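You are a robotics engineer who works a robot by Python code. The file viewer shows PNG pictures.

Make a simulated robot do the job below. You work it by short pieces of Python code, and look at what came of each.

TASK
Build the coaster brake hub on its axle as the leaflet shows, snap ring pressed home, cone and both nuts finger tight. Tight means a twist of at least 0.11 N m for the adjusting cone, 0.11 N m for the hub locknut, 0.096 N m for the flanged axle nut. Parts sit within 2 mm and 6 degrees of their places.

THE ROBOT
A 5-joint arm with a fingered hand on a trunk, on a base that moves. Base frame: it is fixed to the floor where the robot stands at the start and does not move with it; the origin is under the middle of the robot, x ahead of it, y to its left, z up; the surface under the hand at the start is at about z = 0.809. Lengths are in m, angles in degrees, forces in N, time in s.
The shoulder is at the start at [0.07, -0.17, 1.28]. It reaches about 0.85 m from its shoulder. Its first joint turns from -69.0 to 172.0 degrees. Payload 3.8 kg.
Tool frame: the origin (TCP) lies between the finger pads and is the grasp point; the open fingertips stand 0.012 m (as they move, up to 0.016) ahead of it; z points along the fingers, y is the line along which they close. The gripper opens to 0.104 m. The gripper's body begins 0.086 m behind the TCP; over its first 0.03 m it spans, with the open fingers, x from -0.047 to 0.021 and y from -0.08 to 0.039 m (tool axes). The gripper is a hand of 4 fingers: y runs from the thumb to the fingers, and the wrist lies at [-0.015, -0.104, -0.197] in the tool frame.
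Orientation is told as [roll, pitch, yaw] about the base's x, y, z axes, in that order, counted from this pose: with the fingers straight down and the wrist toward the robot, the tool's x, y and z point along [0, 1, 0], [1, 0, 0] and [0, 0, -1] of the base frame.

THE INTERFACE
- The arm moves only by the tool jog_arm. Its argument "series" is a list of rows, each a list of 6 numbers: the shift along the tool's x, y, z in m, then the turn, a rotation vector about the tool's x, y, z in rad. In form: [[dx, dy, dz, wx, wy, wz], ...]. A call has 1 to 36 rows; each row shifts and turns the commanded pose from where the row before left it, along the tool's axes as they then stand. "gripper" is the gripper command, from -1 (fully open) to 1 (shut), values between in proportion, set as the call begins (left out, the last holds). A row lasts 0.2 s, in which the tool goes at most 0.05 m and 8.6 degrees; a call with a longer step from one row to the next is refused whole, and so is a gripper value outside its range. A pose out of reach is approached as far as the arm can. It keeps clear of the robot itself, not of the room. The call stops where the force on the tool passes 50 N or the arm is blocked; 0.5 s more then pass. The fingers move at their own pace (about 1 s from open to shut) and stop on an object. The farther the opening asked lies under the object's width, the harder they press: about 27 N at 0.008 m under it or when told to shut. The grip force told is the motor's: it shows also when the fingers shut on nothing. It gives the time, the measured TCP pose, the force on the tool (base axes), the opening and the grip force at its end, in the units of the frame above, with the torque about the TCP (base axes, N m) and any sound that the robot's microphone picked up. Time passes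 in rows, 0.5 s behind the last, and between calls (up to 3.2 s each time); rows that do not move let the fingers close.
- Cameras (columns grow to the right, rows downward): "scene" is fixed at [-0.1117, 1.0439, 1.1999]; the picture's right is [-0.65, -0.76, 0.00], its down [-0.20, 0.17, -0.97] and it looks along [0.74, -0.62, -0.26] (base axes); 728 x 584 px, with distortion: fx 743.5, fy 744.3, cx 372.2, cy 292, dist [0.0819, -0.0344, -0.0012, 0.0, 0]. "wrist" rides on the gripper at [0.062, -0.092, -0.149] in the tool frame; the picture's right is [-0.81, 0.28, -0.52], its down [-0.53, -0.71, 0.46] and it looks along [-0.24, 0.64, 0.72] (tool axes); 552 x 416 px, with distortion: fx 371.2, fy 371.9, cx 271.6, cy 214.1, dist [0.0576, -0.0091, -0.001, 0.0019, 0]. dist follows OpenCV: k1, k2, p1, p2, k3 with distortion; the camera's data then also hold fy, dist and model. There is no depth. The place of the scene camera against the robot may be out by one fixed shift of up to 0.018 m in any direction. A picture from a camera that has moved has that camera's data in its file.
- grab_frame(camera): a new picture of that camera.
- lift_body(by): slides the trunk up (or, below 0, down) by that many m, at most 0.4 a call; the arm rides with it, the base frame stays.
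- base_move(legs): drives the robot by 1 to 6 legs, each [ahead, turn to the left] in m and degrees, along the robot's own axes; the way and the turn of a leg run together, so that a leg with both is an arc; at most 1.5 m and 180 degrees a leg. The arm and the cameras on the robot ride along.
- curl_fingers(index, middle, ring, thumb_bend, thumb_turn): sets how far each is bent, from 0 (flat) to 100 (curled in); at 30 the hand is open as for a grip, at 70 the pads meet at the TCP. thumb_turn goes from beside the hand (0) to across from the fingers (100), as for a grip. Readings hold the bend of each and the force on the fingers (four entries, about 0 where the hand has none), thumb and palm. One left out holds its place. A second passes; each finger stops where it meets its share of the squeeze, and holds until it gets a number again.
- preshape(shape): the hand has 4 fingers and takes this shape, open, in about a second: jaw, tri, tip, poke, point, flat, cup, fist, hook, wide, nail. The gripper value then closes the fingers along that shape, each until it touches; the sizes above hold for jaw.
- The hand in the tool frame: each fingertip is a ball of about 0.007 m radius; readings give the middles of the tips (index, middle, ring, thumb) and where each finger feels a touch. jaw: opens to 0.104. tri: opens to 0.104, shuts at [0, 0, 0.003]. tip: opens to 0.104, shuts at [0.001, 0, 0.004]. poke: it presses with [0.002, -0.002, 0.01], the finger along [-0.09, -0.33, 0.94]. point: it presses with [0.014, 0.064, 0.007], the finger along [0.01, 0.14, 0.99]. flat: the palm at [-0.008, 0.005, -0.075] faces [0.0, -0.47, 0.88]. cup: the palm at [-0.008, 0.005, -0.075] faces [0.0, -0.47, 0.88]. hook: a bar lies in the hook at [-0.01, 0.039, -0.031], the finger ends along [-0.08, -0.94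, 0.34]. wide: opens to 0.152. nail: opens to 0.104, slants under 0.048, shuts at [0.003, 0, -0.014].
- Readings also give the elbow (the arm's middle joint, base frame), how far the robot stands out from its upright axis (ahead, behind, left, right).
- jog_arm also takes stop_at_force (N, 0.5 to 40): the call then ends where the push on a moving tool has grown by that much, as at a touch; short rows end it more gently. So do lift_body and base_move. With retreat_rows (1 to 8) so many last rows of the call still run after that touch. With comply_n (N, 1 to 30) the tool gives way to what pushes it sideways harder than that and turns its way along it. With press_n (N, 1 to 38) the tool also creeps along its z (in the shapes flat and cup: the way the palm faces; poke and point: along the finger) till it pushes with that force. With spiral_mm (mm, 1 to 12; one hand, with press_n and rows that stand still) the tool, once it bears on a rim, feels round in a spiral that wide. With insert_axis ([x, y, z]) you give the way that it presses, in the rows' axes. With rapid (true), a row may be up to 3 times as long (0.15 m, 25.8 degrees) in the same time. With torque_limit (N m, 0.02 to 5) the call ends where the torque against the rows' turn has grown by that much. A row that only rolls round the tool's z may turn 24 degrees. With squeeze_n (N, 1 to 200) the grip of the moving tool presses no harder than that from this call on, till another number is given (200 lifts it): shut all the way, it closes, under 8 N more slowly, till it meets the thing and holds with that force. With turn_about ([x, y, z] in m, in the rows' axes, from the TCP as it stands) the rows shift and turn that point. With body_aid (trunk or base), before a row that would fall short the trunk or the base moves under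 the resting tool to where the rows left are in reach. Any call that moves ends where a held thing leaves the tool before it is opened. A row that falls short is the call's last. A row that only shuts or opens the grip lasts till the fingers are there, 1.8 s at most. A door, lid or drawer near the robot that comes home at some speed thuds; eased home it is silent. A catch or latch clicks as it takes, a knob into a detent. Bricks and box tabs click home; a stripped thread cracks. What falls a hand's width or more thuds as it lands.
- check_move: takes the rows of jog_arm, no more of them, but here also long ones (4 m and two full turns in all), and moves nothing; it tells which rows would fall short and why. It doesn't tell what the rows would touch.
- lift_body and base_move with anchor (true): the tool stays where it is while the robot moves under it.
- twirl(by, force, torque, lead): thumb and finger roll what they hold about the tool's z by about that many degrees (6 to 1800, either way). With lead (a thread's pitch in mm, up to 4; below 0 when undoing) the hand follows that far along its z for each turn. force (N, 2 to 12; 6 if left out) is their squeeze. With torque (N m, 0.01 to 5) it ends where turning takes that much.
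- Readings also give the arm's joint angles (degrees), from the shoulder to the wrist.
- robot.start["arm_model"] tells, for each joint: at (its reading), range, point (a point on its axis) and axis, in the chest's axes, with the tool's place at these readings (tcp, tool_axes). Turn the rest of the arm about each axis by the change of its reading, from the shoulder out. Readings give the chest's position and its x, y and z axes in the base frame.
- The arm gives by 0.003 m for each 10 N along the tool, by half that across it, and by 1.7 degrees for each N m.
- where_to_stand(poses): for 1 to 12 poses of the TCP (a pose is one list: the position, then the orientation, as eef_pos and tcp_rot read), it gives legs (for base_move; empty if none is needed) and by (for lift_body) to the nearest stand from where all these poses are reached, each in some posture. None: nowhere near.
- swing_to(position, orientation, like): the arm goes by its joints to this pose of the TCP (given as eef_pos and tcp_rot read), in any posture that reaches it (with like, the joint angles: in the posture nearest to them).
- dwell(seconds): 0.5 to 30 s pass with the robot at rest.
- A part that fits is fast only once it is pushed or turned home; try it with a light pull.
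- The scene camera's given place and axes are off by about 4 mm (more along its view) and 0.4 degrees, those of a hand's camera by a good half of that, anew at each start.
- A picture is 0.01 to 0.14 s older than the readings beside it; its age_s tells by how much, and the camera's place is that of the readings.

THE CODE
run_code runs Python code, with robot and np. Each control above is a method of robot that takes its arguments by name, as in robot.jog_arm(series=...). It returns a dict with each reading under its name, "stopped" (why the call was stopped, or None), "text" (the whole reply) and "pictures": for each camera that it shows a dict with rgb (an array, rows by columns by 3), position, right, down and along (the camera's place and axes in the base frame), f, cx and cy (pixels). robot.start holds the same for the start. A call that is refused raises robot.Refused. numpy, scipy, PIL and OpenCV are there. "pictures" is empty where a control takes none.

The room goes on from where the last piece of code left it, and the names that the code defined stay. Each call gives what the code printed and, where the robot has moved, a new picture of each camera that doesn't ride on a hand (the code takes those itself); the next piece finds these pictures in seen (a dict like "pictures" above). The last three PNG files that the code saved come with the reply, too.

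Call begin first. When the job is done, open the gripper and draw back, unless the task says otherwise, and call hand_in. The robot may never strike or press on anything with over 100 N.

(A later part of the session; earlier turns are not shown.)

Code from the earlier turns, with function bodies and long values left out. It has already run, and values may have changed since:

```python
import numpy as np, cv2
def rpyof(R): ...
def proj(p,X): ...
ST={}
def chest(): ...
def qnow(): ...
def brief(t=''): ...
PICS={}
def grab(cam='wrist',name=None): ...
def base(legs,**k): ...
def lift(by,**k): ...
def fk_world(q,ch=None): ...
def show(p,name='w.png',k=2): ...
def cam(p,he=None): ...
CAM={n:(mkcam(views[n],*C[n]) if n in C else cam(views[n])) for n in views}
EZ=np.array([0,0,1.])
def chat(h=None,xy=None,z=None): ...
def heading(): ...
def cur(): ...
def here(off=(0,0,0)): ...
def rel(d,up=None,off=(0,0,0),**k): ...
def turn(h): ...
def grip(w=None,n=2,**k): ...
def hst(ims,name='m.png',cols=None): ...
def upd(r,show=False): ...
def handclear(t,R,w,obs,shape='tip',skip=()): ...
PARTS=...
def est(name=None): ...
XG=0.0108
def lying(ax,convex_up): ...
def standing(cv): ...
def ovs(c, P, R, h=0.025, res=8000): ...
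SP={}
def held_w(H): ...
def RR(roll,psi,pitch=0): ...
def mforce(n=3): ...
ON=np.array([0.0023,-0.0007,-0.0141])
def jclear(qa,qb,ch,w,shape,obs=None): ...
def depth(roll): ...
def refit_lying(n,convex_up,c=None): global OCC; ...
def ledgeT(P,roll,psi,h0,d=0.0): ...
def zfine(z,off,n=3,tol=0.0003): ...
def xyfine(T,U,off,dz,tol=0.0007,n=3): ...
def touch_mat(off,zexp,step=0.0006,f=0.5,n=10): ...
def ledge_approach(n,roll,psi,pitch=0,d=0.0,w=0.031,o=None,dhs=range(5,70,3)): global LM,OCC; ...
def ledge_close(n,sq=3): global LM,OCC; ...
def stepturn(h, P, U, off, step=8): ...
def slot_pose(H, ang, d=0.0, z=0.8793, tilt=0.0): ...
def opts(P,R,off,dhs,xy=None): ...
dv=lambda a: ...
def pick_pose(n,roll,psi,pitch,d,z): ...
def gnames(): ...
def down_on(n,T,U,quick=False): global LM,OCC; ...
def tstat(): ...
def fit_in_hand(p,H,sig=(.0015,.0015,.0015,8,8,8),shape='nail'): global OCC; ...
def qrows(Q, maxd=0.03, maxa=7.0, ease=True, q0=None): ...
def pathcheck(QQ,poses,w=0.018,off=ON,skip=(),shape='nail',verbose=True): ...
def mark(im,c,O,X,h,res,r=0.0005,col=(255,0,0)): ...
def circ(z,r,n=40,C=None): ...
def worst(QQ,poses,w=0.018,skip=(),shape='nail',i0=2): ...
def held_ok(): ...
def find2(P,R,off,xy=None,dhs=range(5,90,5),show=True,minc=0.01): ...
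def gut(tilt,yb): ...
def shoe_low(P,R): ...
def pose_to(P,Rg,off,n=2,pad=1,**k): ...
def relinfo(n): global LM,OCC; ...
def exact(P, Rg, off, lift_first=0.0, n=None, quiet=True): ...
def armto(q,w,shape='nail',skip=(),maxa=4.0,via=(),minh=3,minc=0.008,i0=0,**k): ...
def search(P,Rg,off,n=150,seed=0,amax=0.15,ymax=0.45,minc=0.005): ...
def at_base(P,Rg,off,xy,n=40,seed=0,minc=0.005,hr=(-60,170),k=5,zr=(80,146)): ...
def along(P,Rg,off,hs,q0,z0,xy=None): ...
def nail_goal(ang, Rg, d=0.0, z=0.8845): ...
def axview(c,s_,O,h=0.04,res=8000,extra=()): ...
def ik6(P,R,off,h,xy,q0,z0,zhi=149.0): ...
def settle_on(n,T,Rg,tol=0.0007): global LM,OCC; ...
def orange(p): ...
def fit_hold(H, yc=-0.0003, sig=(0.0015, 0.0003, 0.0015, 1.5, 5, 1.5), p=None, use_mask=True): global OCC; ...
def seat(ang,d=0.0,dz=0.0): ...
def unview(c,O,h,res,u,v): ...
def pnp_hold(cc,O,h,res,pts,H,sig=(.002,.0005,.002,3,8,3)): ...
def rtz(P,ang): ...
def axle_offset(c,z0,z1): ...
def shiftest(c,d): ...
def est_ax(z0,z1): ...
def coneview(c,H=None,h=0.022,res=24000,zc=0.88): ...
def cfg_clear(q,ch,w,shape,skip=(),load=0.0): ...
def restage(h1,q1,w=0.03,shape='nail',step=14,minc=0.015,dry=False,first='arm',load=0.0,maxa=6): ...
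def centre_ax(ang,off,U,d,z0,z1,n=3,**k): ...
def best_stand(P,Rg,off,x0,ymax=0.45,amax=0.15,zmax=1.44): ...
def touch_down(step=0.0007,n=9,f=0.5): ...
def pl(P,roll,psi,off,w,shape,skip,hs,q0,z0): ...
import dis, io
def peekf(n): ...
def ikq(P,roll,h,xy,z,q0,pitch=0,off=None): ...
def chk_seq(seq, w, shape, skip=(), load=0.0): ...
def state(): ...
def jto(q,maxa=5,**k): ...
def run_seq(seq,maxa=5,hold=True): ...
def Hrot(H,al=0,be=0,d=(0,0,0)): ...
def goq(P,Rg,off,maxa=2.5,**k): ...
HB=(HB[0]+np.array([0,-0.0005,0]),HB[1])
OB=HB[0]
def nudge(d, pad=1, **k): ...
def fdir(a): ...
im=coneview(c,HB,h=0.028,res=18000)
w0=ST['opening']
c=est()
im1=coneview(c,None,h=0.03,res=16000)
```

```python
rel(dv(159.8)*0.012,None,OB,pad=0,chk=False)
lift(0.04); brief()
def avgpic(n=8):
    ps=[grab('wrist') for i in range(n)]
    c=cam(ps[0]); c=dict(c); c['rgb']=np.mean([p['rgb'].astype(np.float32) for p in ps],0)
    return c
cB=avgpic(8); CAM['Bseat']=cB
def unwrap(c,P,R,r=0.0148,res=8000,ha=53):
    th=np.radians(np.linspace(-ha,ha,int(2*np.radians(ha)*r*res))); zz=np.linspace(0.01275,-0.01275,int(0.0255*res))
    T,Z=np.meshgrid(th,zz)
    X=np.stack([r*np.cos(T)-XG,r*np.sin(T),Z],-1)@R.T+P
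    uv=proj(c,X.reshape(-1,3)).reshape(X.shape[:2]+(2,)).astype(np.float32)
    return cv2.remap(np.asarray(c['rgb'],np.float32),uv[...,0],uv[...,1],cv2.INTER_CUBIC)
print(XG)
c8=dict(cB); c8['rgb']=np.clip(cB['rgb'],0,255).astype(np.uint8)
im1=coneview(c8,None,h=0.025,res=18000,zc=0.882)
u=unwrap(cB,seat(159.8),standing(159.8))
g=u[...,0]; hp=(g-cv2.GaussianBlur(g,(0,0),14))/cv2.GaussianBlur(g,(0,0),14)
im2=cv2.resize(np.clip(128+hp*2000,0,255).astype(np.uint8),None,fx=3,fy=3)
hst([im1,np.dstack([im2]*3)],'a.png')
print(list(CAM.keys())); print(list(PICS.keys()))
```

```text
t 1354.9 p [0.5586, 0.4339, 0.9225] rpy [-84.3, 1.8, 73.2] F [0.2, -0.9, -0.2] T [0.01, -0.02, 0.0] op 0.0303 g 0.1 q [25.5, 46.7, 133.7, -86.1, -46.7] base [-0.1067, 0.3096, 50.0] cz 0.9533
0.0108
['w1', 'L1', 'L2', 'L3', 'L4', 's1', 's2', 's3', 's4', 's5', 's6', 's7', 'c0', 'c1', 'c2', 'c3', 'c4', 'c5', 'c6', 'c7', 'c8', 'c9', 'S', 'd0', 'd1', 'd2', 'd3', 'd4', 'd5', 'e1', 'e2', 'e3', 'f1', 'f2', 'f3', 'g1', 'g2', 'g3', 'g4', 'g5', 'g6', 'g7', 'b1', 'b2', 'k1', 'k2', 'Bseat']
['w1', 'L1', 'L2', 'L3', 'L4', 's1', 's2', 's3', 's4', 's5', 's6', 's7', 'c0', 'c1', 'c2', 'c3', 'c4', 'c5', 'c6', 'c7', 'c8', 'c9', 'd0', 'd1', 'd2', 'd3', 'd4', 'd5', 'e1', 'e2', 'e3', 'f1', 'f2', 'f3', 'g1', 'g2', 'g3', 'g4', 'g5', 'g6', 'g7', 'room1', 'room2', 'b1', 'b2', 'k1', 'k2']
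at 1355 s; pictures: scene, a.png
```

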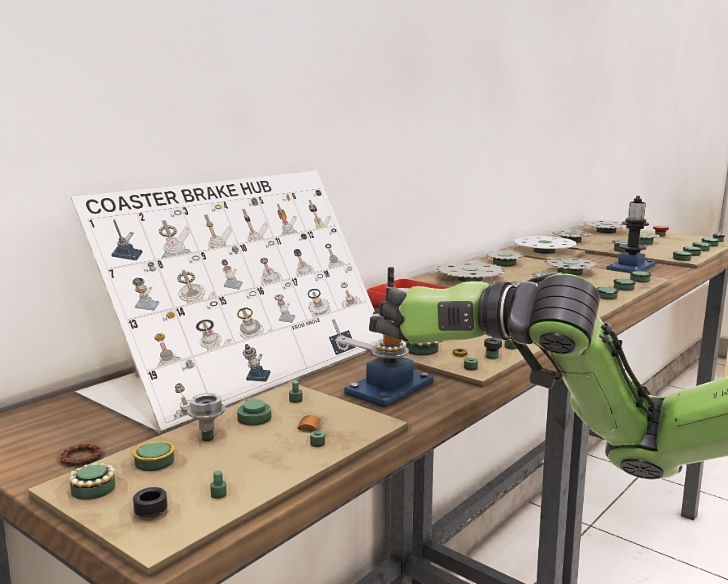

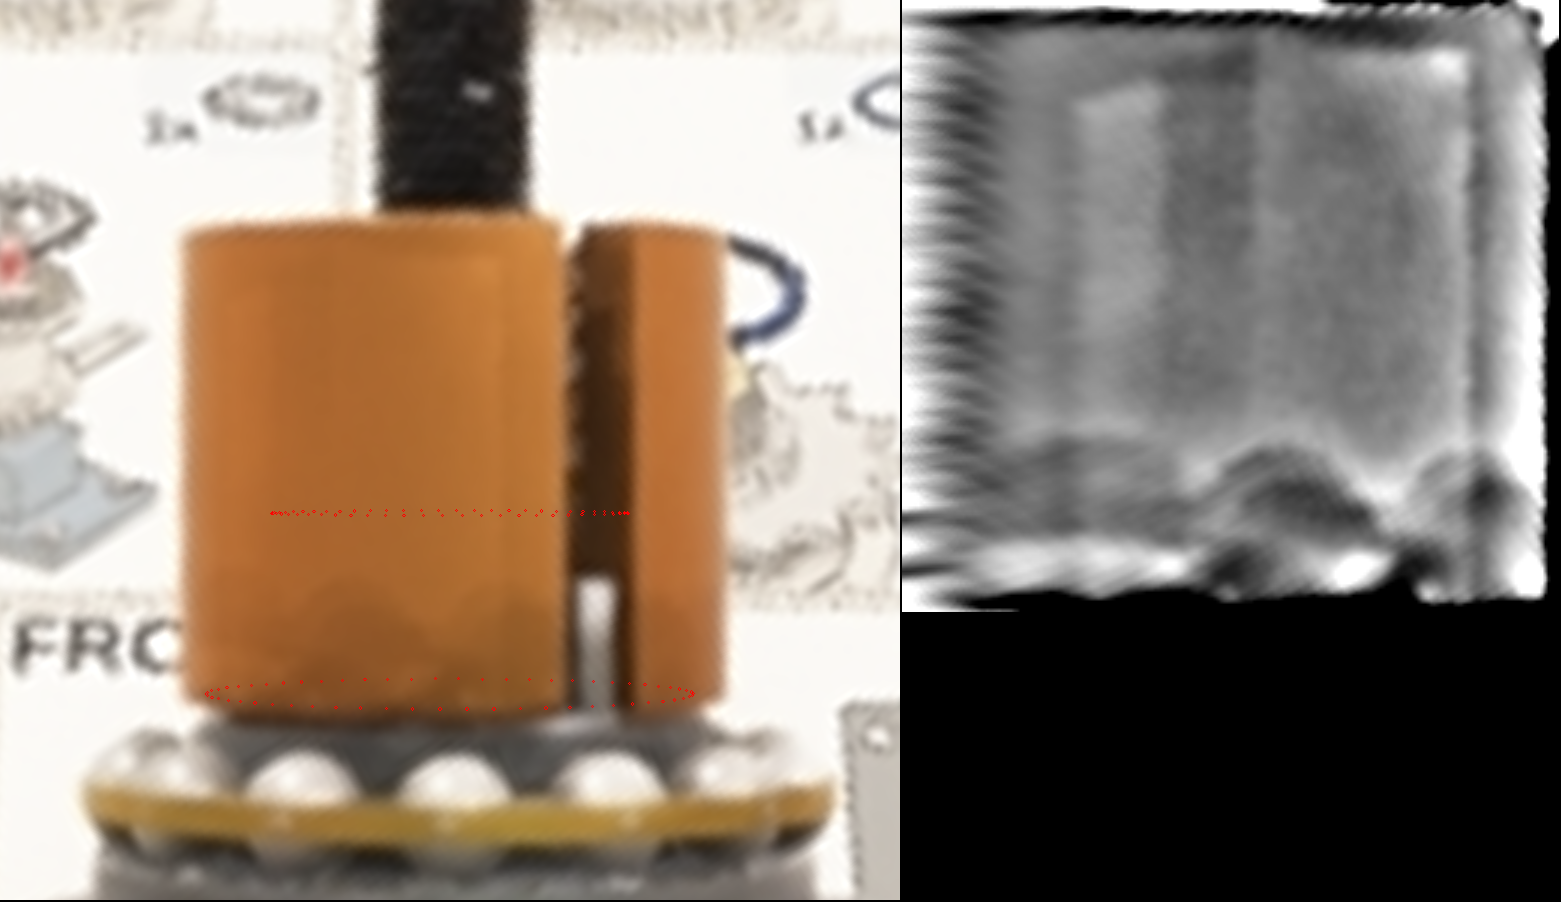

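```python
print(SP['C'] if 'C' in SP else SP)
PC=np.array([0.5521,0.5833,0.817])
for xy in [(-0.04,0.373),(0.02,0.41),(0.074,0.45)]:
    print('=== base',xy)
    print(' pick'); at_base(PC,RR(0,43),ON,xy,n=20,k=4)
    print(' set'); at_base(np.array([0.545,0.635,0.817]),RR(0,122),ON,xy,n=20,k=3)
    print(' repick'); at_base(np.array([0.545,0.635,0.817]),RR(0,-58),ON,xy,n=20,k=3)
    print(' slot'); at_base(seat(39.8),RR(-78,-50.2),OB,xy,n=20,k=3)
```

```text
(array([0.5521, 0.5833, 0.8148]), array([[ 0.0009,  0.734 , -0.6792],
       [ 0.0072,  0.6792,  0.7339],
       [ 1.    , -0.0056, -0.0047]]))
=== base (-0.04, 0.373)
 pick
 set
 repick
    22.6 h 86.3 z 1.436 [22.0, 32.0, 25.0, -73.0, 125.0] (0.053, 'wrist-table')
    3.0 h 76.0 z 1.278 [16.0, 34.0, 73.0, -112.0, 118.0] (0.053, 'wrist-table')
 slot
=== base (0.02, 0.41)
 pick
 set
 repick
    30.5 h 83.3 z 1.453 [7.0, 27.0, 50.0, -84.0, 131.0] (0.053, 'wrist-table')
    3.2 h 76.0 z 1.325 [5.0, 30.0, 83.0, -112.0, 125.0] (0.053, 'wrist-table')
 slot
=== base (0.074, 0.45)
 pick
 set
 repick
    25.1 h 83.2 z 1.46 [-5.0, 24.0, 66.0, -90.0, 137.0] (0.053, 'wrist-table')
    3.1 h 77.0 z 1.352 [-6.0, 27.0, 92.0, -112.0, 132.0] (0.053, 'wrist-table')
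 slot
at 1355 s; pictures: none, as the robot has not moved
```

```python
for xy in [(-0.04,0.373),(-0.1067,0.3096)]:
    print('=== base',xy)
    print(' pick'); along(PC,RR(0,43),ON,range(64,100,4),(-35,50,70,-10,85),1.35,xy=xy)
    at_base(PC,RR(0,43),ON,xy,n=30,k=4,minc=-0.05)
    print(' set'); along(np.array([0.545,0.635,0.817]),RR(0,122),ON,range(88,112,4),(-59,73,54,49,55),1.29,xy=xy)
print(' slot'); along(seat(39.8),RR(-78,-50.2),OB,range(74,90,2),(16,39,11,-106,61),1.40,xy=(0.074,0.45))
at_base(seat(39.8),RR(-78,-50.2),OB,(0.074,0.45),n=30,k=4,minc=-0.05)
```

```text
=== base (-0.04, 0.373)
 pick
  h 80 z 1.28 [-57.  85.  98. -29. 116.] sens -11.3 (0.053, 'wrist-table')
  h 84 z 1.308 [-54.  75.  93. -27. 108.] sens -6.0 (0.053, 'wrist-table')
  h 88 z 1.345 [-49.  64.  85. -23. 100.] sens -5.0 (0.053, 'wrist-table')
  h 92 z 1.399 [-41.  53.  72. -17.  90.] sens -10.5 (0.053, 'wrist-table')
  h 96 z 1.466 [-28.  42.  48.  -4.  79.] sens 2.2 (0.053, 'wrist-table')
    4.6 h 144.3 z 1.049 [144.0, 140.0, 88.0, -110.0, -58.0] (0.053, 'wrist-table')
    3.4 h 61.0 z 1.195 [-63.0, 127.0, 106.0, -30.0, 142.0] (0.053, 'wrist-table')
 set
  h 88 z 1.243 [-58.  89.  67.  43.  60.] sens 6.1 (0.053, 'wrist-table')
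  h 92 z 1.26 [-59.  83.  63.  45.  58.] sens 5.7 (0.053, 'wrist-table')
  h 96 z 1.273 [-59.  78.  59.  47.  57.] sens 5.2 (0.053, 'wrist-table')
  h 100 z 1.285 [-59.  74.  54.  49.  55.] sens 4.8 (0.053, 'wrist-table')
  h 104 z 1.295 [-59.  69.  49.  52.  54.] sens 4.4 (0.053, 'wrist-table')
  h 108 z 1.302 [-58.  64.  44.  56.  53.] sens 4.1 (0.053, 'wrist-table')
=== base (-0.1067, 0.3096)
 pick
  h 84 z 1.252 [-63.  97.  83. -16. 132.] sens 33.0 (0.053, 'wrist-table')
  h 88 z 1.269 [-62.  90.  80. -15. 128.] sens None (0.053, 'wrist-table')
  h 92 z 1.287 [-60.  82.  76. -14. 124.] sens None (0.053, 'wrist-table')
  h 96 z 1.307 [-57.  75.  72. -11. 119.] sens -8.2 (0.053, 'wrist-table')
    6.5 h 92.4 z 1.289 [-60.0, 82.0, 76.0, -13.0, 123.0] (0.053, 'wrist-table')
    3.4 h 138.2 z 0.896 [121.0, 127.0, 70.0, -112.0, -42.0] (0.046, 'fore-table')
 set
  h 88 z 1.128 [-55.  99.  48.  62.  72.] sens 3.1 (0.053, 'wrist-table')
  h 92 z 1.149 [-56.  94.  45.  63.  70.] sens 3.1 (0.053, 'wrist-table')
  h 96 z 1.164 [-56.  89.  41.  65.  68.] sens 3.0 (0.053, 'wrist-table')
  h 100 z 1.175 [-56.  84.  36.  67.  66.] sens 2.9 (0.053, 'wrist-table')
  h 104 z 1.18 [-56.  80.  30.  71.  65.] sens 2.6 (0.053, 'wrist-table')
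  h 108 z 1.179 [-56.  76.  24.  75.  65.] sens 2.3 (0.053, 'wrist-table')
 slot
  h 82 z 1.381 [  15.   40.   12. -109.   58.] sens -3.4 (-0.011, 'cam-table')
  h 84 z 1.38 [  17.   41.    5. -105.   58.] sens -2.5 (-0.011, 'cam-table')
    5.6 h 82.0 z 1.381 [15.0, 40.0, 12.0, -109.0, 58.0] (-0.011, 'cam-table')
at 1355 s; pictures: none, as the robot has not moved
```

```python
h,xy,z,q=state()
qs=ikq((0.545,0.50,0.925),-80,h,xy,z,q)[0][0]
xy1=xy+0.09*np.array([np.cos(np.radians(h)),np.sin(np.radians(h))]); print(xy1)
qA=ikq((0.50,0.52,1.05),-40,h,xy,1.30,(22,22,98,-76,-22))[0][0]
qB=ikq((0.48,0.50,1.0),-15,h,xy,1.478,(20,16,70,-50,0))[0][0]
qp=np.array([-49,64,85,-23,100.])
seq=[(h,xy,z,q),(h,xy,z,qs),(h,xy,1.30,qs),(h,xy,1.30,qA),(h,xy,1.478,qA),(h,xy,1.478,qB),(h,xy1,1.478,qB)]
print(chk_seq(seq,0.03,'nail'))
for s in seq: print(np.round(fk_world(s[3],chat(*s[:3]))[0],3))
seq2=[(h,xy1,1.478,qB)]
hh=h
for i in range(1,5):
    qi=qB+(qp-qB)*i/4; hi=h+(88-h)*i/4
    seq2+= [(hh,xy1,1.478,qi),(hi,xy1,1.478,qi)]; hh=hi
print(chk_seq(seq2,0.03,'nail'))
for s in seq2: print(np.round(fk_world(s[3],chat(*s[:3]))[0],3))
```

```text
[-0.0456  0.3801]
((0.0413, (41.3, 'thumb0', 'shoes'), (0.079, 'cam-table'), [0.559, 0.446, 0.922]), np.float64(0.922))
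[0.559 0.434 0.923]
[0.555 0.499 0.925]
[0.555 0.499 1.271]
[0.507 0.518 1.043]
[0.507 0.518 1.221]
[0.483 0.498 0.991]
[0.541 0.567 0.991]
((-0.008, (-8.0, 'ring2', 'axle'), (0.072, 'wrist-axle'), [0.556, 0.429, 0.914]), np.float64(0.913))
[0.541 0.567 0.991]
[0.552 0.442 0.935]
[0.534 0.54  0.935]
[0.556 0.429 0.914]
[0.54  0.528 0.914]
[0.568 0.442 0.918]
[0.55  0.543 0.918]
[0.574 0.485 0.934]
[0.548 0.586 0.934]
at 1355 s; pictures: none, as the robot has not moved
```

```python
def turn_seq(s0,h1,q1,n,first='base',z=None):
    h,xy,z0,q=s0; z=z0 if z is None else z
    seq=[(h,xy,z,q)]; hh=h; qq=np.array(q,float)
    for i in range(1,n+1):
        qi=np.array(q)+(np.array(q1)-q)*i/n; hi=h+(h1-h)*i/n
        seq+= [(hh,xy,z,qi),(hi,xy,z,qi)] if first=='arm' else [(hi,xy,z,qq),(hi,xy,z,qi)]
        hh=hi; qq=qi
    return seq
seq2=turn_seq((h,xy1,1.478,qB),88,qp,4)
print(chk_seq(seq2,0.03,'nail'))
for s in seq2: print(np.round(fk_world(s[3],chat(*s[:3]))[0],3))
```

```text
((0.0827, (82.7, 'index1', 'driver'), (0.165, 'wrist-table'), [0.514, 0.639, 0.918]), np.float64(0.913))
[0.541 0.567 0.991]
[0.502 0.661 0.991]
[0.534 0.54  0.935]
[0.499 0.634 0.935]
[0.54  0.528 0.914]
[0.507 0.623 0.914]
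[0.55  0.543 0.918]
[0.514 0.639 0.918]
[0.548 0.586 0.934]
at 1355 s; pictures: none, as the robot has not moved
```

```python
def run_seq(seq,maxa=5,hold=True):
    for h,xy,z,q in seq:
        if np.abs(np.array(q)-qnow()).max()>1.5:
            r=jto(q,maxa)
            if r.get('stopped'): return False
        if abs(h-heading())>0.7:
            r=turn(h)
            if ST.get('stopped'): print(ST['stopped']); return False
        while abs(z-chest()[0][2])>0.012:
            r=lift(float(np.clip(z-chest()[0][2],-0.39,0.39)))
            if ST.get('stopped'): print(ST['stopped']); return False
            if ST['trunk travel left (down, up)'][1]<0.005: break
        if hold and not held_ok(): print('LOST?'); print(tstat()); brief(); return False
    return True
ok=run_seq(seq[1:-1],maxa=6,hold=False); brief()
if ok:
    base([[0.09,0]]); brief()
    ok=run_seq([(a,b,chest()[0][2],d) for a,b,c_,d in seq2[1:]],maxa=6,hold=False); brief()
grip(0.031,n=1,squeeze_n=5)
c=est(); show(c,'w.png',2)
```

```text
t 1368.9 p [0.4818, 0.497, 0.9891] rpy [-14.9, 0.4, 43.0] F [0.6, -0.4, -0.4] T [0.0, 0.0, 0.0] op 0.0303 g 0.0 q [6.9, 18.2, 93.7, -65.7, 5.4] base [-0.1067, 0.3096, 50.0] cz 1.4774
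 t 1370.7 p [0.5397, 0.5661, 0.9902] rpy [-15.1, 0.3, 43.1] F [0.4, 0.7, 0.5] T [0.0, 0.01, 0.0] op 0.0303 g 0.0 q [6.9, 18.3, 93.8, -65.7, 5.3] base [-0.0408, 0.3817, 50.1] cz 1.4773
 t 1382.2 p [0.5495, 0.5832, 0.9333] rpy [0.1, 0.4, 42.8] F [-0.4, 0.2, -0.4] T [-0.02, 0.02, 0.02] op 0.0303 g 0.1 q [-49.5, 64.4, 84.9, -22.6, 100.6] base [-0.0464, 0.3822, 87.9] cz 1.4763
at 1383 s; pictures: scene, w.png
```

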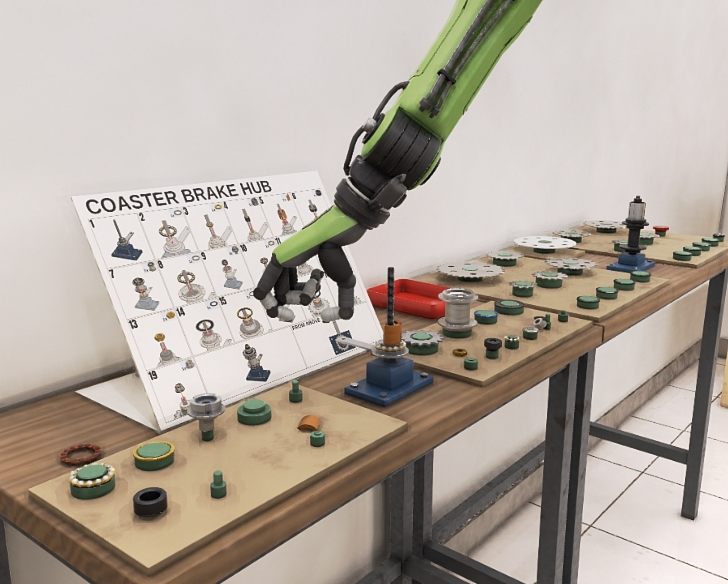

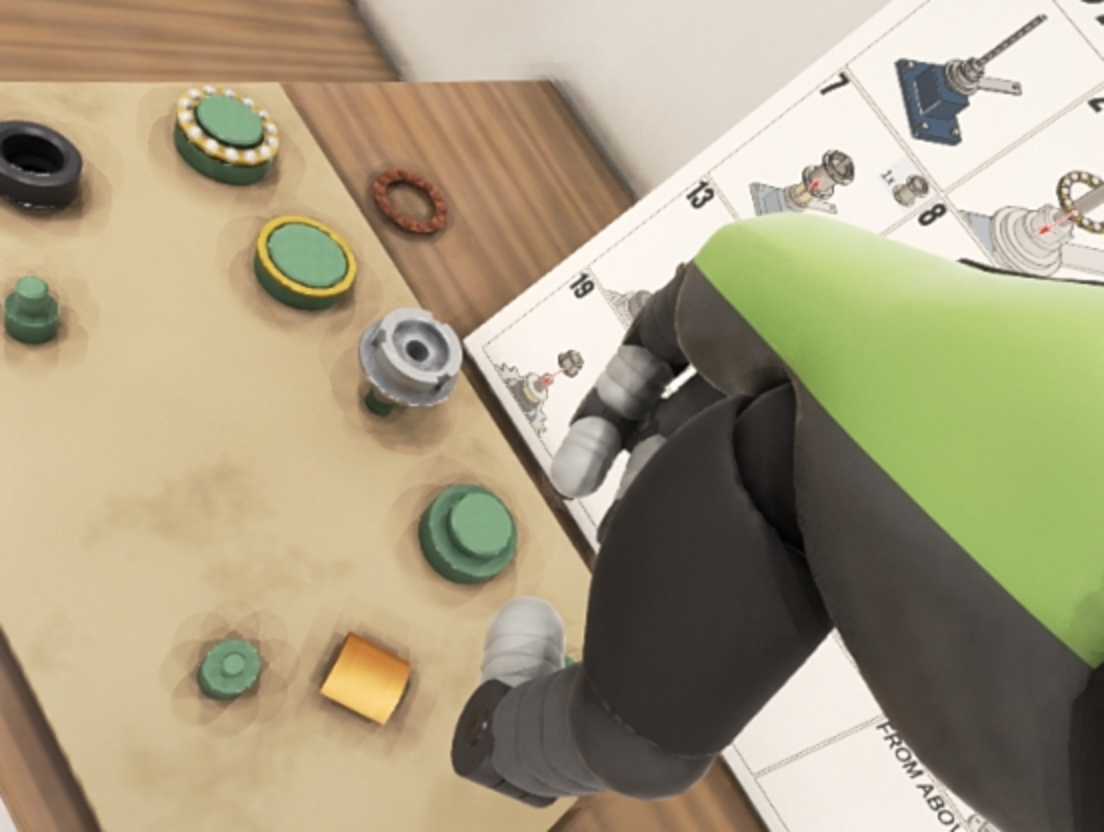

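```python
def dsrc(n):
    out=[]
    for i in dis.get_instructions(globals()[n]):
        if i.opname in ('LOAD_FAST','LOAD_GLOBAL','LOAD_CONST','LOAD_ATTR','LOAD_METHOD','LOAD_DEREF','LOAD_FAST_LOAD_FAST'): out.append(str(i.argval) if not hasattr(i.argval,'co_code') else '<code>')
        elif i.opname.startswith('STORE_FAST'): out.append('=>'+str(i.argval)+';')
        elif i.opname in('BINARY_OP','COMPARE_OP'): out.append(i.argrepr)
        elif i.opname.startswith('CALL'): out.append('()')
        elif i.opname=='BINARY_SUBSCR': out.append('[]')
        elif i.opname=='POP_TOP': out.append(';')
        elif i.opname.startswith('POP_JUMP'): out.append('?')
        elif i.opname=='UNARY_NEGATIVE': out.append('neg')
        elif i.opname=='RETURN_VALUE': out.append('ret')
    print(n,':',' '.join(out))
for n in ('settle_on','refit_lying','relinfo','touch_down','exact','xyfine','zfine','cur','est','mforce'): dsrc(n)
```

```text
settle_on : SP n [] =>('P', 'R'); shoeR R () np r_ P 0 0 0 [] nail est () =>c; np linalg norm here ON () None 2 T None 2 - () 0.007 bool(<) ? here ON () 2 [] T 2 [] 0.016 + bool(>) ? lift T 2 [] 0.013 + here ON () 2 [] - 3 ('stop_at_force',) () ; range 3 () =>k; est () =>('c', 'T'); here ON () - =>e; np degrees Rot from_matrix cur () 1 [] T Rg @ () magnitude () () =>ea; np abs e None 2 () max () tol bool(<) ? ea 1.8 bool(<) ? ; exact np r_ T None 2 e None 2 0.15 * - here ON () 2 [] [] Rg ON () ; ; zfine T 2 [] 0.002 + ON () =>c; zfine T 2 [] ON () =>c; None None print ST finger forces [] () ; relinfo n () ret
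refit_lying : c ? ; est () =>c; sc () =>s_; setocc nail () ; SP n [] =>('P', 'R'); P copy () =>('P', 'convex_up'); ? 0.8147 0.8141 P 2 lying np degrees np arctan2 R (1, 2) [] R (0, 2) [] () () convex_up () =>R; fitshoe ('P', 'R') ('c', 's_') 0.003 0.003 0.0003 convex_up ? 0.5 3 convex_up ? 0.5 3 8 (6, 4, 3, 2, 1.5, 1.2) () SP n print desc SP n [] () () ; ovs c SP n [] () () ovs s_ SP n [] () () =>ims; None SP n [] 0 [] None 2 0.017 0.82 () PARTS n ims ret
relinfo : SP n [] =>('P', 'R'); shoeR R () np r_ P 0 0 0 [] nail est () =>c; None None cur () =>('t', 'Rt'); hold_now ('P', 'R') () =>H; np array ST fingertips [] () =>tp; print here ON () rpyof Rt () round 1 () in hand H 0 [] 1000.0 * round 1 () chord H 1 [] None None 1 [] round 3 () tips ('t', 'tp') 0 3 [] Rt T @ + P - R @ 1000.0 * round 1 () tolist () () ; H ret
touch_down : range n () =>i; ST finger forces [] =>ff; max ff () f bool(>) ? ; lift step neg () ; ; print touch ST finger forces [] ST get touch () here ON () () ;
exact : cur () =>('t', 'Rt'); np array off () =>off; chest () 0 [] =>c0; heading () =>h; ik6 ('t', 'Rt') off @ + ('Rt', 'off') ('h', 'c0') None 2 qnow () c0 2 [] () =>('qa', 'za'); =>ea; ik6 ('P', 'Rg') ('off', 'h') c0 None 2 ('qa', 'za') () =>('qb', 'zb'); =>eb; ea 0.002 bool(<) ? eb 0.002 bool(<) ? ('ea', 'eb') () ('zb', 'za') - =>dz; abs dz () 0.08 bool(<) ? dz () chat ('h', 'c0') None 2 za () =>ch; n ? ; int max 1 np ceil np abs ('qb', 'qa') - () max () 4 / () () () =>m; range 1 m 1 + () =>i; fk_world ('qa', 'qb') qa - i * m / + ch () ; =>poses; =>i; rows_from poses fk_world qa ch () () () 0 6 * + =>rows; max dz 0 () lift_first + =>pre; pre 0.0003 bool(>) ? lift pre () ; jog rows () ; abs dz pre - () 0.0003 bool(>) ? lift dz pre - () ; quiet ? print dz round dz 4 () qb round 1 () () ; ; =>i;
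xyfine : range n 1 + () =>i; est () =>('c', 'T'); None 2 here off () None 2 - =>e; np abs e () max () tol bool(<) ? ('i', 'n') bool(==) ? ; mv here off () np r_ ('e', 'i') 0 bool(==) ? 1 0.6 * 0 [] + ('U', 'off') 1 ('pad',) () ; ; print xy err 1000.0 * round 1 () rpy rpyof R [] () round 1 () n c n [] () ; c ret
zfine : range n () =>i; est () =>('c', 'z'); here off () 2 [] - =>d; abs d () tol bool(<) ? ; c ret lift d d -0.003 bool(<) ? stop_at_force 2.5 () ; ; est () =>c; c ret
cur : EST get time () ST time [] bool(==) ? EST t [] EST R [] ret pos () rot () ret
est : name ? snap name () grab () =>p; localize p () =>c; np array ST fingertips [] () c tips c tcp [] copy () =>('t0', 't0'); copy () =>t; EST pop goal None () =>g; c n [] 4 bool(<) ? g ? g 3 [] ? g 2 [] 0.025 bool(<) ? ST get stopped () ? g 0 [] c R [] g 1 [] @ - =>pr; np abs ('pr', 't') - () max () 0.003 bool(<) ? 0.6 t * 0.4 pr * + =>t; c position [] ('t', 't0') - + c position ('t', 'c') tcp LM ? EST update ('t', 'c') R [] ST time [] ('t', 'R', 'time') () ; setocc len LM () 2 bool(>) ? LM 2 [] tip () ; LM None 2 =>('m', 'x'); np r_ 0.0005 3 * 1e-06 len x () 3 - * [] =>sg; fitmodel ('m', 'x') ('sg', 'c') (4, 2, 1.5) ('rads',) () None 3 x None 3 - =>('d', 'c'); position [] d - c position ('t', 'd') - c tcp d 1000.0 * c lm EST update c tcp [] c R [] ST time [] ('t', 'R', 'time') () ; name ? c CAM name c ret
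mforce : jog 0 6 * n * () ; np array ST mean force [] () ret
at 1383 s; pictures: none, as the robot has not moved
```

```python
lift(-0.075); 
ims=refit_lying('C',True); hst(list(ims),'a.png')
P,R=SP['C']; chord=np.degrees(np.arctan2(R[1,2],R[0,2]))-90; print(P,chord)
for roll in (0,3):
  for w in (0.031,0.027):
    Rg=RR(roll,chord); T=np.r_[P[:2],0.8165]; t=T-Rg@ON
    print(roll,w,handclear(t,Rg,w,PARTS,'nail',('C',)))
```

```text
P [0.552  0.5834 0.8148] convex az/el 71.0 89.7 chord 43.0 -0.3 axis 133.0 -0.2
[0.552  0.5834 0.8148] 43.017772633762775
0 0.031 [(2.1, 'index1', 'peg2_b'), (4.1, 'index0', 'peg2_b'), (6.0, 'index1', 'peg2')]
0 0.027 [(3.8, 'index1', 'peg2_b'), (5.9, 'index0', 'peg2_b'), (7.6, 'index1', 'peg2')]
3 0.031 [(1.9, 'index1', 'peg2_b'), (4.0, 'index0', 'peg2_b'), (5.6, 'index1', 'peg2')]
3 0.027 [(3.6, 'index1', 'peg2_b'), (5.8, 'index0', 'peg2_b'), (7.2, 'index1', 'peg2')]
at 1384 s; pictures: scene, a.png
```

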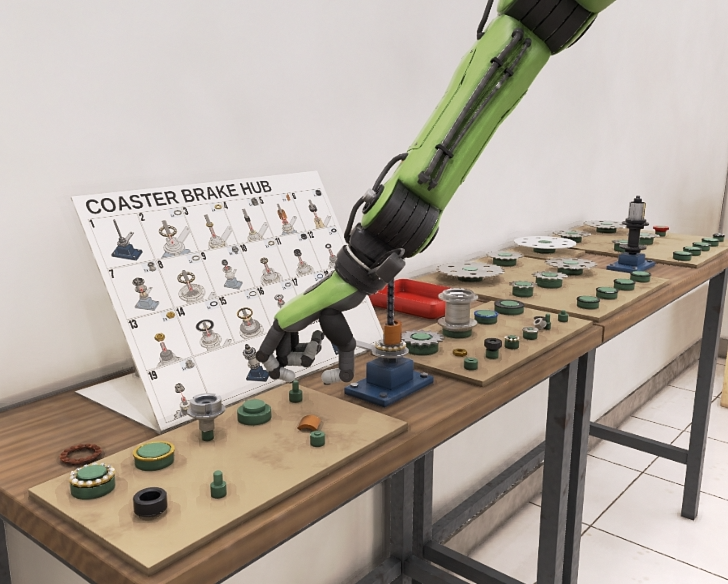

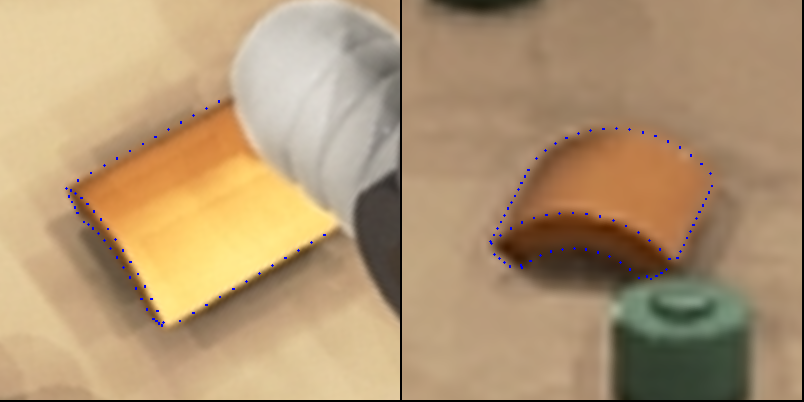

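```python
grip(0.027,n=3)
Rg=RR(1,chord); T=np.r_[P[:2],0.8195]
exact(np.r_[T[:2],0.845],Rg,ON); brief()
H=settle_on('C',T,Rg)
c=est(); show(c,'w.png',2)
```

```text
t 1386.7 p [0.5527, 0.5804, 0.8293] rpy [1.0, 0.1, 43.0] F [0.0, -0.2, 0.0] T [-0.01, -0.01, 0.01] op 0.0272 g 0.0 q [-47.1, 61.5, 81.6, -19.8, 97.4] base [-0.0464, 0.3822, 87.8] cz 1.3848
[0.0, 0.0, 0.0, 0.1, 0.1, 0.0]
[0.5515 0.5834 0.8192] [ 1.   0.2 43.4] in hand [ 1.9 -0.3 -9.7] chord [-0.006  1.     0.001] tips [[3.4, 21.1, 0.5], [5.6, -22.0, 0.1]]
at 1392 s; pictures: scene, w.png
```

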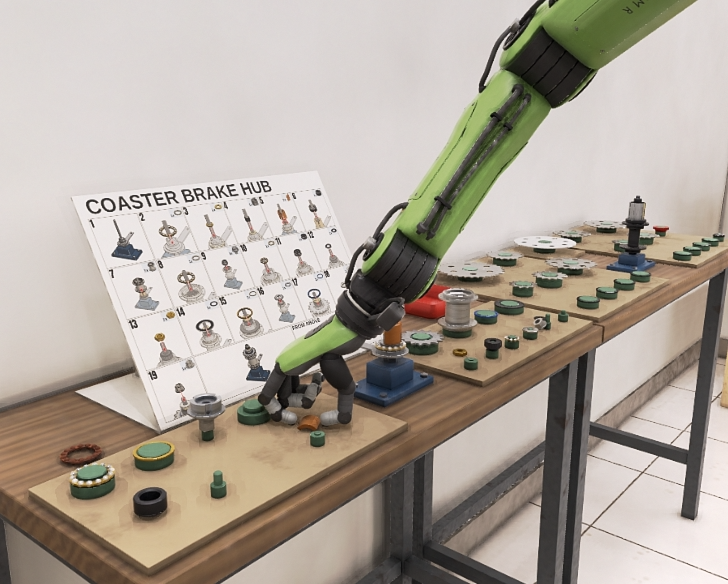

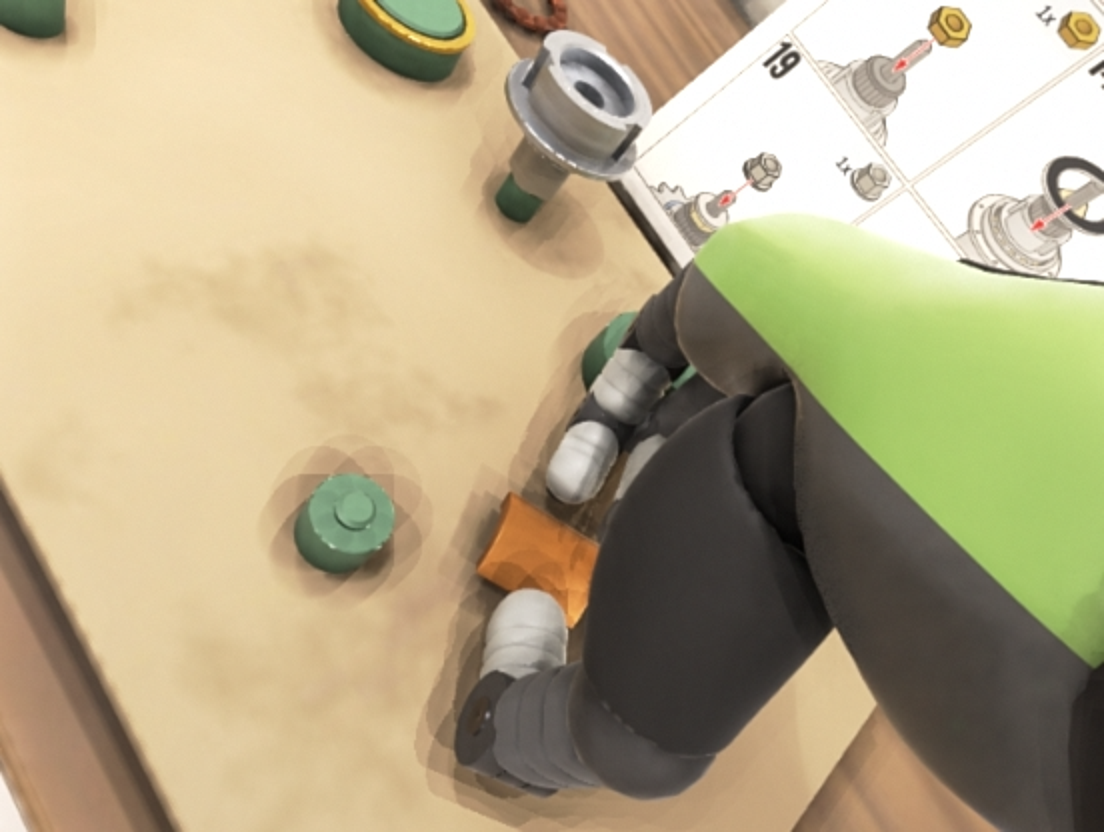

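```python
touch_down(); lift(0.0012); H=relinfo('C')
grip(None,n=6,squeeze_n=5); print(tstat(), mforce())
```

```text
touch 4 [0.7, 0.0, 0.0, 0.1, 0.0, 0.0] [[0.0061, 0.0169, -0.0061], None, None, None] [0.5509 0.5836 0.8165]
[0.5516 0.5836 0.817 ] [ 0.9 -0.  43.3] in hand [  1.9  -0.5 -11.9] chord [-0.005  1.     0.006] tips [[2.3, 21.2, 0.2], [3.2, -21.8, 0.1]]
(0.0161, 6.5, 6.4, [[1.1, 9.7, -8.2], [1.6, -12.3, -9.2]]) [-0.09 -0.17  0.82]
at 1397 s; pictures: scene
```

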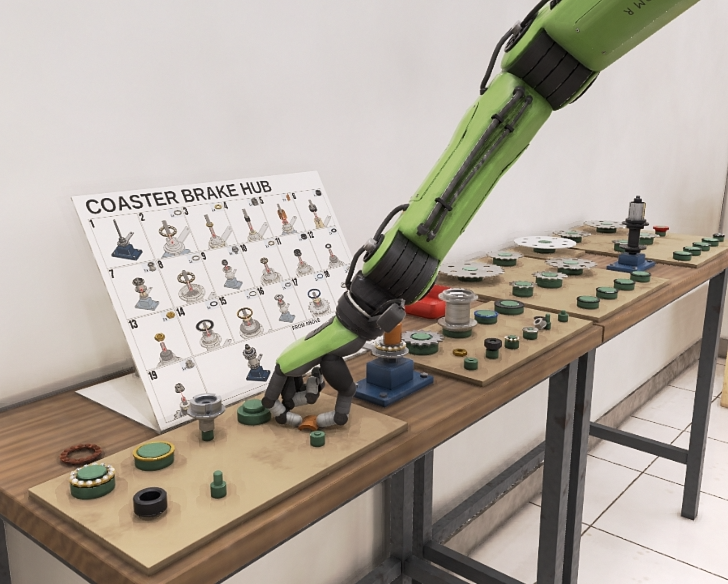

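```python
lift(0.003); print(tstat()); lift(0.004); print(tstat())
upd(robot.dwell(seconds=2)); print(tstat())
HC=(np.array([0.0017,-0.001,-0.0105]),HB[1].copy()); OC=HC[0]
c=est(); im=ovs(c,*held_w(HC),0.022,14000); hst([im],'a.png')
h,xy,z,q=state()
for Pt in [(0.545,0.635),(0.55,0.65),(0.54,0.66)]:
    Pt=np.r_[Pt,0.8155]; print(Pt)
    for psi in (115,122):
        along(Pt,RR(1,psi),OC,(88,92,96,100),(-59,73,54,49,55),1.29,xy=xy)
        Rg=RR(1,psi); print(psi,handclear(Pt-Rg@OC,Rg,0.03,PARTS,'nail',('C',)))
        Rg=RR(1,psi-180); print(psi-180,handclear(Pt-Rg@OC,Rg,0.03,PARTS,'nail',('C',)))
```

```text
(0.016, 5.9, 6.3, [[1.4, 9.3, -8.4], [2.9, -12.3, -8.1]])
(0.016, 5.8, 6.3, [[1.1, 10.4, -7.6], [4.1, -11.9, -9.1]])
(0.016, 5.8, 6.4, [[0.7, 10.0, -7.8], [2.5, -11.8, -9.0]])
[0.545  0.635  0.8155]
  h 88 z 1.256 [-58.  86.  67.  39.  64.] sens 6.0 (0.055, 'wrist-table')
  h 92 z 1.272 [-58.  81.  63.  41.  62.] sens 5.6 (0.055, 'wrist-table')
  h 96 z 1.287 [-58.  76.  59.  44.  61.] sens 5.1 (0.055, 'wrist-table')
  h 100 z 1.299 [-58.  71.  54.  46.  59.] sens 4.7 (0.055, 'wrist-table')
115 [(12.5, 'ring2', 'driver'), (13.3, 'ring1', 'driver'), (15.1, 'palm', 'driver')]
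-65 [(5.5, 'ring1', 'pegw'), (6.0, 'ring2', 'pegw'), (11.5, 'ring0', 'pegw')]
  h 88 z 1.244 [-59.  88.  65.  45.  60.] sens 6.0 (0.055, 'wrist-table')
  h 92 z 1.26 [-59.  83.  62.  47.  59.] sens 5.6 (0.055, 'wrist-table')
  h 96 z 1.273 [-60.  78.  57.  49.  57.] sens 5.2 (0.055, 'wrist-table')
  h 100 z 1.284 [-60.  73.  53.  51.  56.] sens 4.8 (0.055, 'wrist-table')
122 [(16.0, 'ring1', 'driver'), (16.9, 'ring2', 'driver'), (18.1, 'palm', 'driver')]
-58 [(7.0, 'ring1', 'pegw'), (10.0, 'ring0', 'pegw'), (10.0, 'ring2', 'pegw')]
[0.55   0.65   0.8155]
  h 88 z 1.244 [-57.  88.  66.  40.  66.] sens 5.8 (0.054, 'wrist-driver')
  h 92 z 1.261 [-57.  83.  63.  42.  64.] sens 5.5 (0.054, 'wrist-driver')
  h 96 z 1.276 [-57.  78.  58.  44.  62.] sens 5.1 (0.054, 'wrist-driver')
  h 100 z 1.289 [-57.  73.  53.  47.  61.] sens 4.7 (0.054, 'wrist-driver')
115 [(2.4, 'ring1', 'driver'), (4.6, 'ring0', 'driver'), (5.2, 'ring2', 'driver')]
-65 [(12.6, 'ring2', 'pegw'), (13.6, 'ring1', 'pegw'), (14.4, 'index1', 'peg2_b')]
  h 88 z 1.232 [-58.  90.  64.  46.  62.] sens 5.7 (0.051, 'wrist-driver')
  h 92 z 1.249 [-59.  85.  61.  48.  61.] sens 5.4 (0.051, 'wrist-driver')
  h 96 z 1.262 [-59.  80.  57.  50.  59.] sens 5.0 (0.051, 'wrist-driver')
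  h 100 z 1.274 [-59.  75.  52.  52.  57.] sens 4.7 (0.051, 'wrist-driver')
122 [(3.8, 'ring1', 'driver'), (4.1, 'ring0', 'driver'), (9.0, 'thumb1', 'peg2_b')]
-58 [(9.8, 'index1', 'peg2_b'), (11.6, 'index0', 'peg2_b'), (13.2, 'index1', 'peg2')]
[0.54   0.66   0.8155]
  h 88 z 1.245 [-57.  89.  69.  38.  67.] sens 6.1 (0.049, 'wrist-driver')
  h 92 z 1.263 [-57.  83.  65.  39.  65.] sens 5.7 (0.049, 'wrist-driver')
  h 96 z 1.279 [-57.  78.  61.  42.  63.] sens 5.3 (0.049, 'wrist-driver')
  h 100 z 1.292 [-57.  73.  56.  44.  62.] sens 4.8 (0.049, 'wrist-driver')
115 [(7.1, 'ring0', 'driver'), (7.3, 'ring1', 'driver'), (16.5, 'ring2', 'driver')]
-65 [(12.1, 'ring2', 'pegw'), (13.1, 'ring1', 'pegw'), (22.6, 'index1', 'peg2_b')]
  h 88 z 1.233 [-58.  91.  67.  44.  63.] sens 6.0 (0.046, 'wrist-driver')
  h 92 z 1.25 [-59.  86.  63.  45.  61.] sens 5.6 (0.046, 'wrist-driver')
  h 96 z 1.265 [-59.  81.  59.  47.  60.] sens 5.2 (0.046, 'wrist-driver')
  h 100 z 1.278 [-59.  76.  55.  50.  58.] sens 4.9 (0.046, 'wrist-driver')
122 [(6.8, 'ring0', 'driver'), (8.1, 'ring1', 'driver'), (18.2, 'thumb1', 'peg2_b')]
-58 [(13.9, 'ring2', 'pegw'), (14.9, 'ring1', 'pegw'), (18.4, 'index1', 'peg2_b')]
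at 1401 s; pictures: scene, a.png
```

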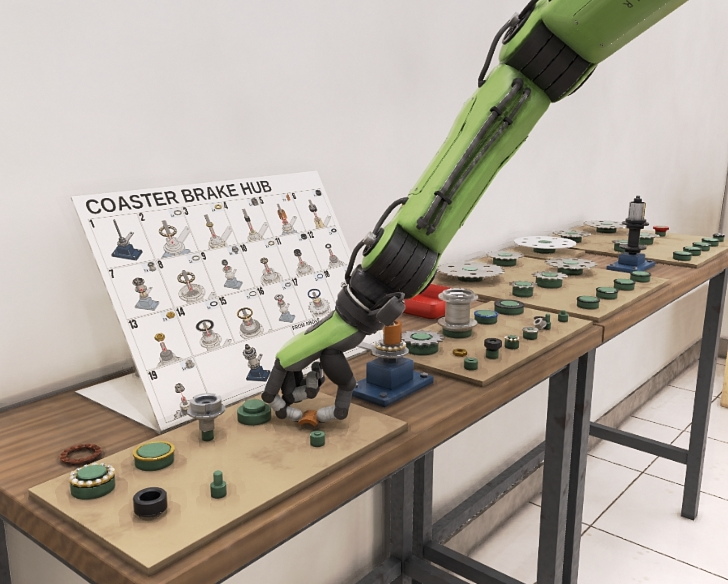

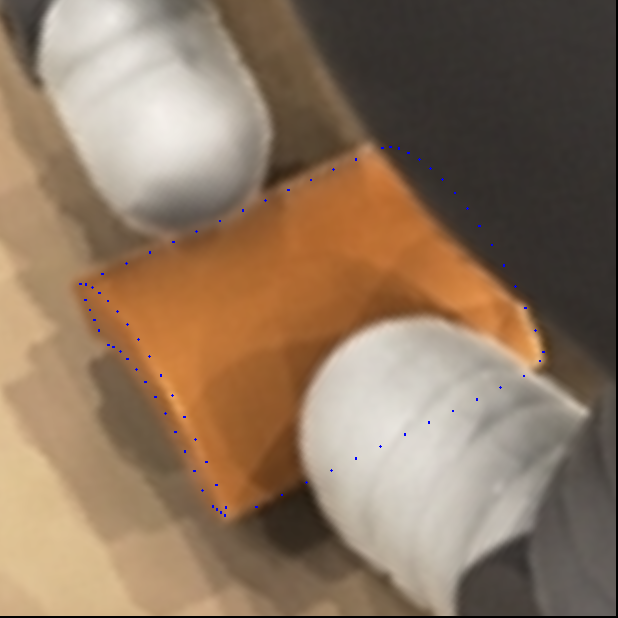

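```python
PARTS.pop('C',None)
Pt=np.array([0.546,0.640,0.8155]); Rg=RR(1,120)
h,xy,z,q=state()
q1,z1,e=ik6(Pt,Rg,OC,h,xy,(-58,87,66,43,61),1.25); print(q1,z1,e)
along(Pt,RR(1,-60),OC,(78,82,86,90),(22,32,25,-73,125),1.43,xy=xy)
def staged(s0,q1,n,zt,off):
    # joint-space stages; the trunk is set so that the point off stays at or above zt in each stage
    h,xy,z,q=s0; seq=[s0]
    for i in range(n):
        qa=q+(q1-q)*i/n; qb=q+(q1-q)*(i+1)/n
        lo=min((lambda p,R:(p+R@off)[2])(*fk_world(qa+(qb-qa)*s,chat(h,xy,1.3))) for s in np.linspace(0,1,5))
        zc=min(1.3+zt-lo,1.48)
        seq+=[(h,xy,zc,qa),(h,xy,zc,qb)]
    return seq
seq=staged(state(),q1,4,0.875,OC)
for s in seq: p_,R_=fk_world(s[3],chat(*s[:3])); print(round(s[2],3),np.round(p_,3),np.round(rpyof(R_)))
print(chk_seq(seq[1:],0.016,'nail'))
```

```text
[-58.3871  88.3563  65.7852  43.5666  62.1812] 1.244079363692081 3.2353941075754387e-09
  h 78 z 1.337 [  16.   32.   61. -101.  123.] sens 6.9 (0.055, 'wrist-table')
  h 82 z 1.401 [ 18.  32.  42. -86. 125.] sens 11.7 (0.055, 'wrist-table')
  h 86 z 1.435 [ 22.  32.  24. -73. 127.] sens -9.6 (0.055, 'wrist-table')
  h 90 z 1.444 [ 28.  34.   6. -62. 126.] sens -4.2 (0.055, 'wrist-table')
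1.359 [0.554 0.583 0.81 ] [ 1.  0. 43.]
1.414 [0.554 0.583 0.864] [ 1.  0. 43.]
1.414 [0.562 0.602 0.887] [ 0.  1. 62.]
1.392 [0.562 0.602 0.864] [ 0.  1. 62.]
1.392 [0.563 0.618 0.89 ] [-0.  1. 82.]
1.366 [0.563 0.618 0.864] [-0.  1. 82.]
1.366 [0.558 0.631 0.894] [ -0.   1. 101.]
1.336 [0.558 0.631 0.864] [ -0.   1. 101.]
1.336 [0.547 0.642 0.897] [  1.  -0. 120.]
((0.0291, (29.1, 'ring2', 'driver'), (0.089, 'fore-axle'), [0.558, 0.631, 0.864]), np.float64(0.864))
at 1401 s; pictures: none, as the robot has not moved
```

```python
ok=run_seq(seq[1:],maxa=4); print(ok,tstat()); brief()
if ok:
    est(); lift(0.835-here(OC)[2],stop_at_force=3); exact(np.r_[Pt[:2],0.825],Rg,OC); brief(); print(tstat())
    c=est(); print(here(OC),rpyof(cur()[1])); show(c,'w.png',2)
```

```text
True (0.0162, 7.5, 7.7, [[0.6, 10.2, -8.4], [4.0, -12.1, -8.7]])
 t 1412.8 p [0.544, 0.64, 0.8952] rpy [1.1, 0.1, 120.1] F [-0.4, 1.0, 0.0] T [0.01, 0.03, -0.04] op 0.0162 g 5.2 q [-58.5, 88.3, 66.1, 43.3, 62.2] base [-0.0464, 0.3822, 87.8] cz 1.3373
 t 1419.1 p [0.5448, 0.6421, 0.8121] rpy [0.7, -0.2, 119.9] F [0.1, 0.3, -0.5] T [0.01, -0.02, 0.03] op 0.0162 g 4.6 q [-58.2, 88.2, 66.1, 43.1, 62.0] base [-0.0464, 0.3822, 87.8] cz 1.2534
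(0.0162, 7.9, 7.8, [[0.1, 10.2, -8.3], [3.4, -11.7, -8.7]])
[0.5439 0.6406 0.8228] [  0.7045  -0.1592 119.9172]
at 1419 s; pictures: scene, w.png
```

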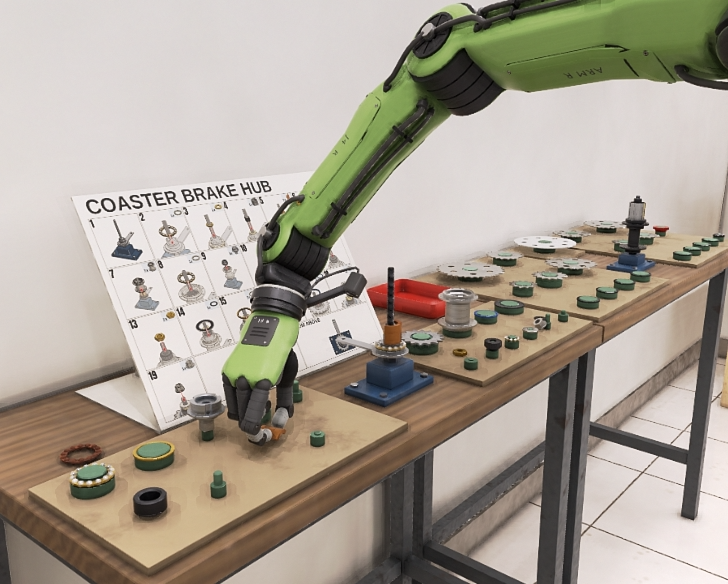

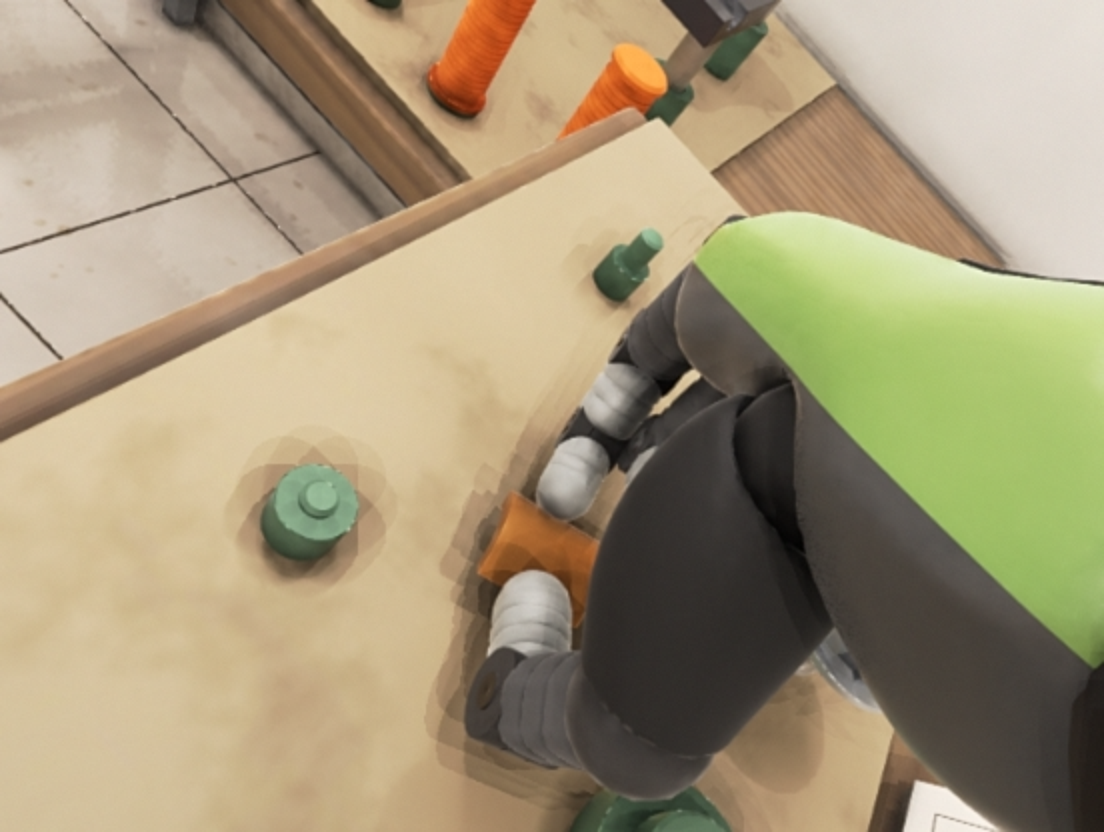

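```python
lift(-0.005)
for i in range(8):
    f=mforce(); print(np.round(here(OC),4),f)
    if f[2]>0.7: break
    lift(-0.0008)
Pw,Rw=held_w(HC)
for s in (3,1.5): grip(None,n=2,squeeze_n=s)
grip(ST['opening']+0.004,n=2); grip(0.027,n=2); print(tstat())
lift(0.045); 
SP['C']=(np.r_[Pw[:2],0.8148],lying(np.degrees(np.arctan2(Rw[1,2],Rw[0,2]))+180,True))
ims=refit_lying('C',True); hst(list(ims),'a.png')
```

```text
[0.5445 0.6416 0.8176] [ 0.32  0.16 -0.45]
[0.5435 0.6408 0.8177] [-0.19  0.16 -0.39]
[0.5435 0.6408 0.8177] [ 0.06  0.25 -0.15]
[0.5446 0.6415 0.816 ] [-0.22  0.13  0.02]
[0.5442 0.6421 0.8158] [ 0.12  0.12 -0.35]
[0.5442 0.6401 0.8133] [-0.01 -0.13 -0.21]
[0.5443 0.6401 0.8132] [-0.08  0.05  0.09]
[0.544  0.6397 0.8128] [0.39 1.05 2.74]
(0.0267, 0.3, 0.0, [[6.4, 17.0, -7.0], None])
P [0.5452 0.6407 0.815 ] convex az/el 160.2 89.9 chord 119.9 -0.0 axis -150.1 -0.0
at 1435 s; pictures: scene, a.png
```

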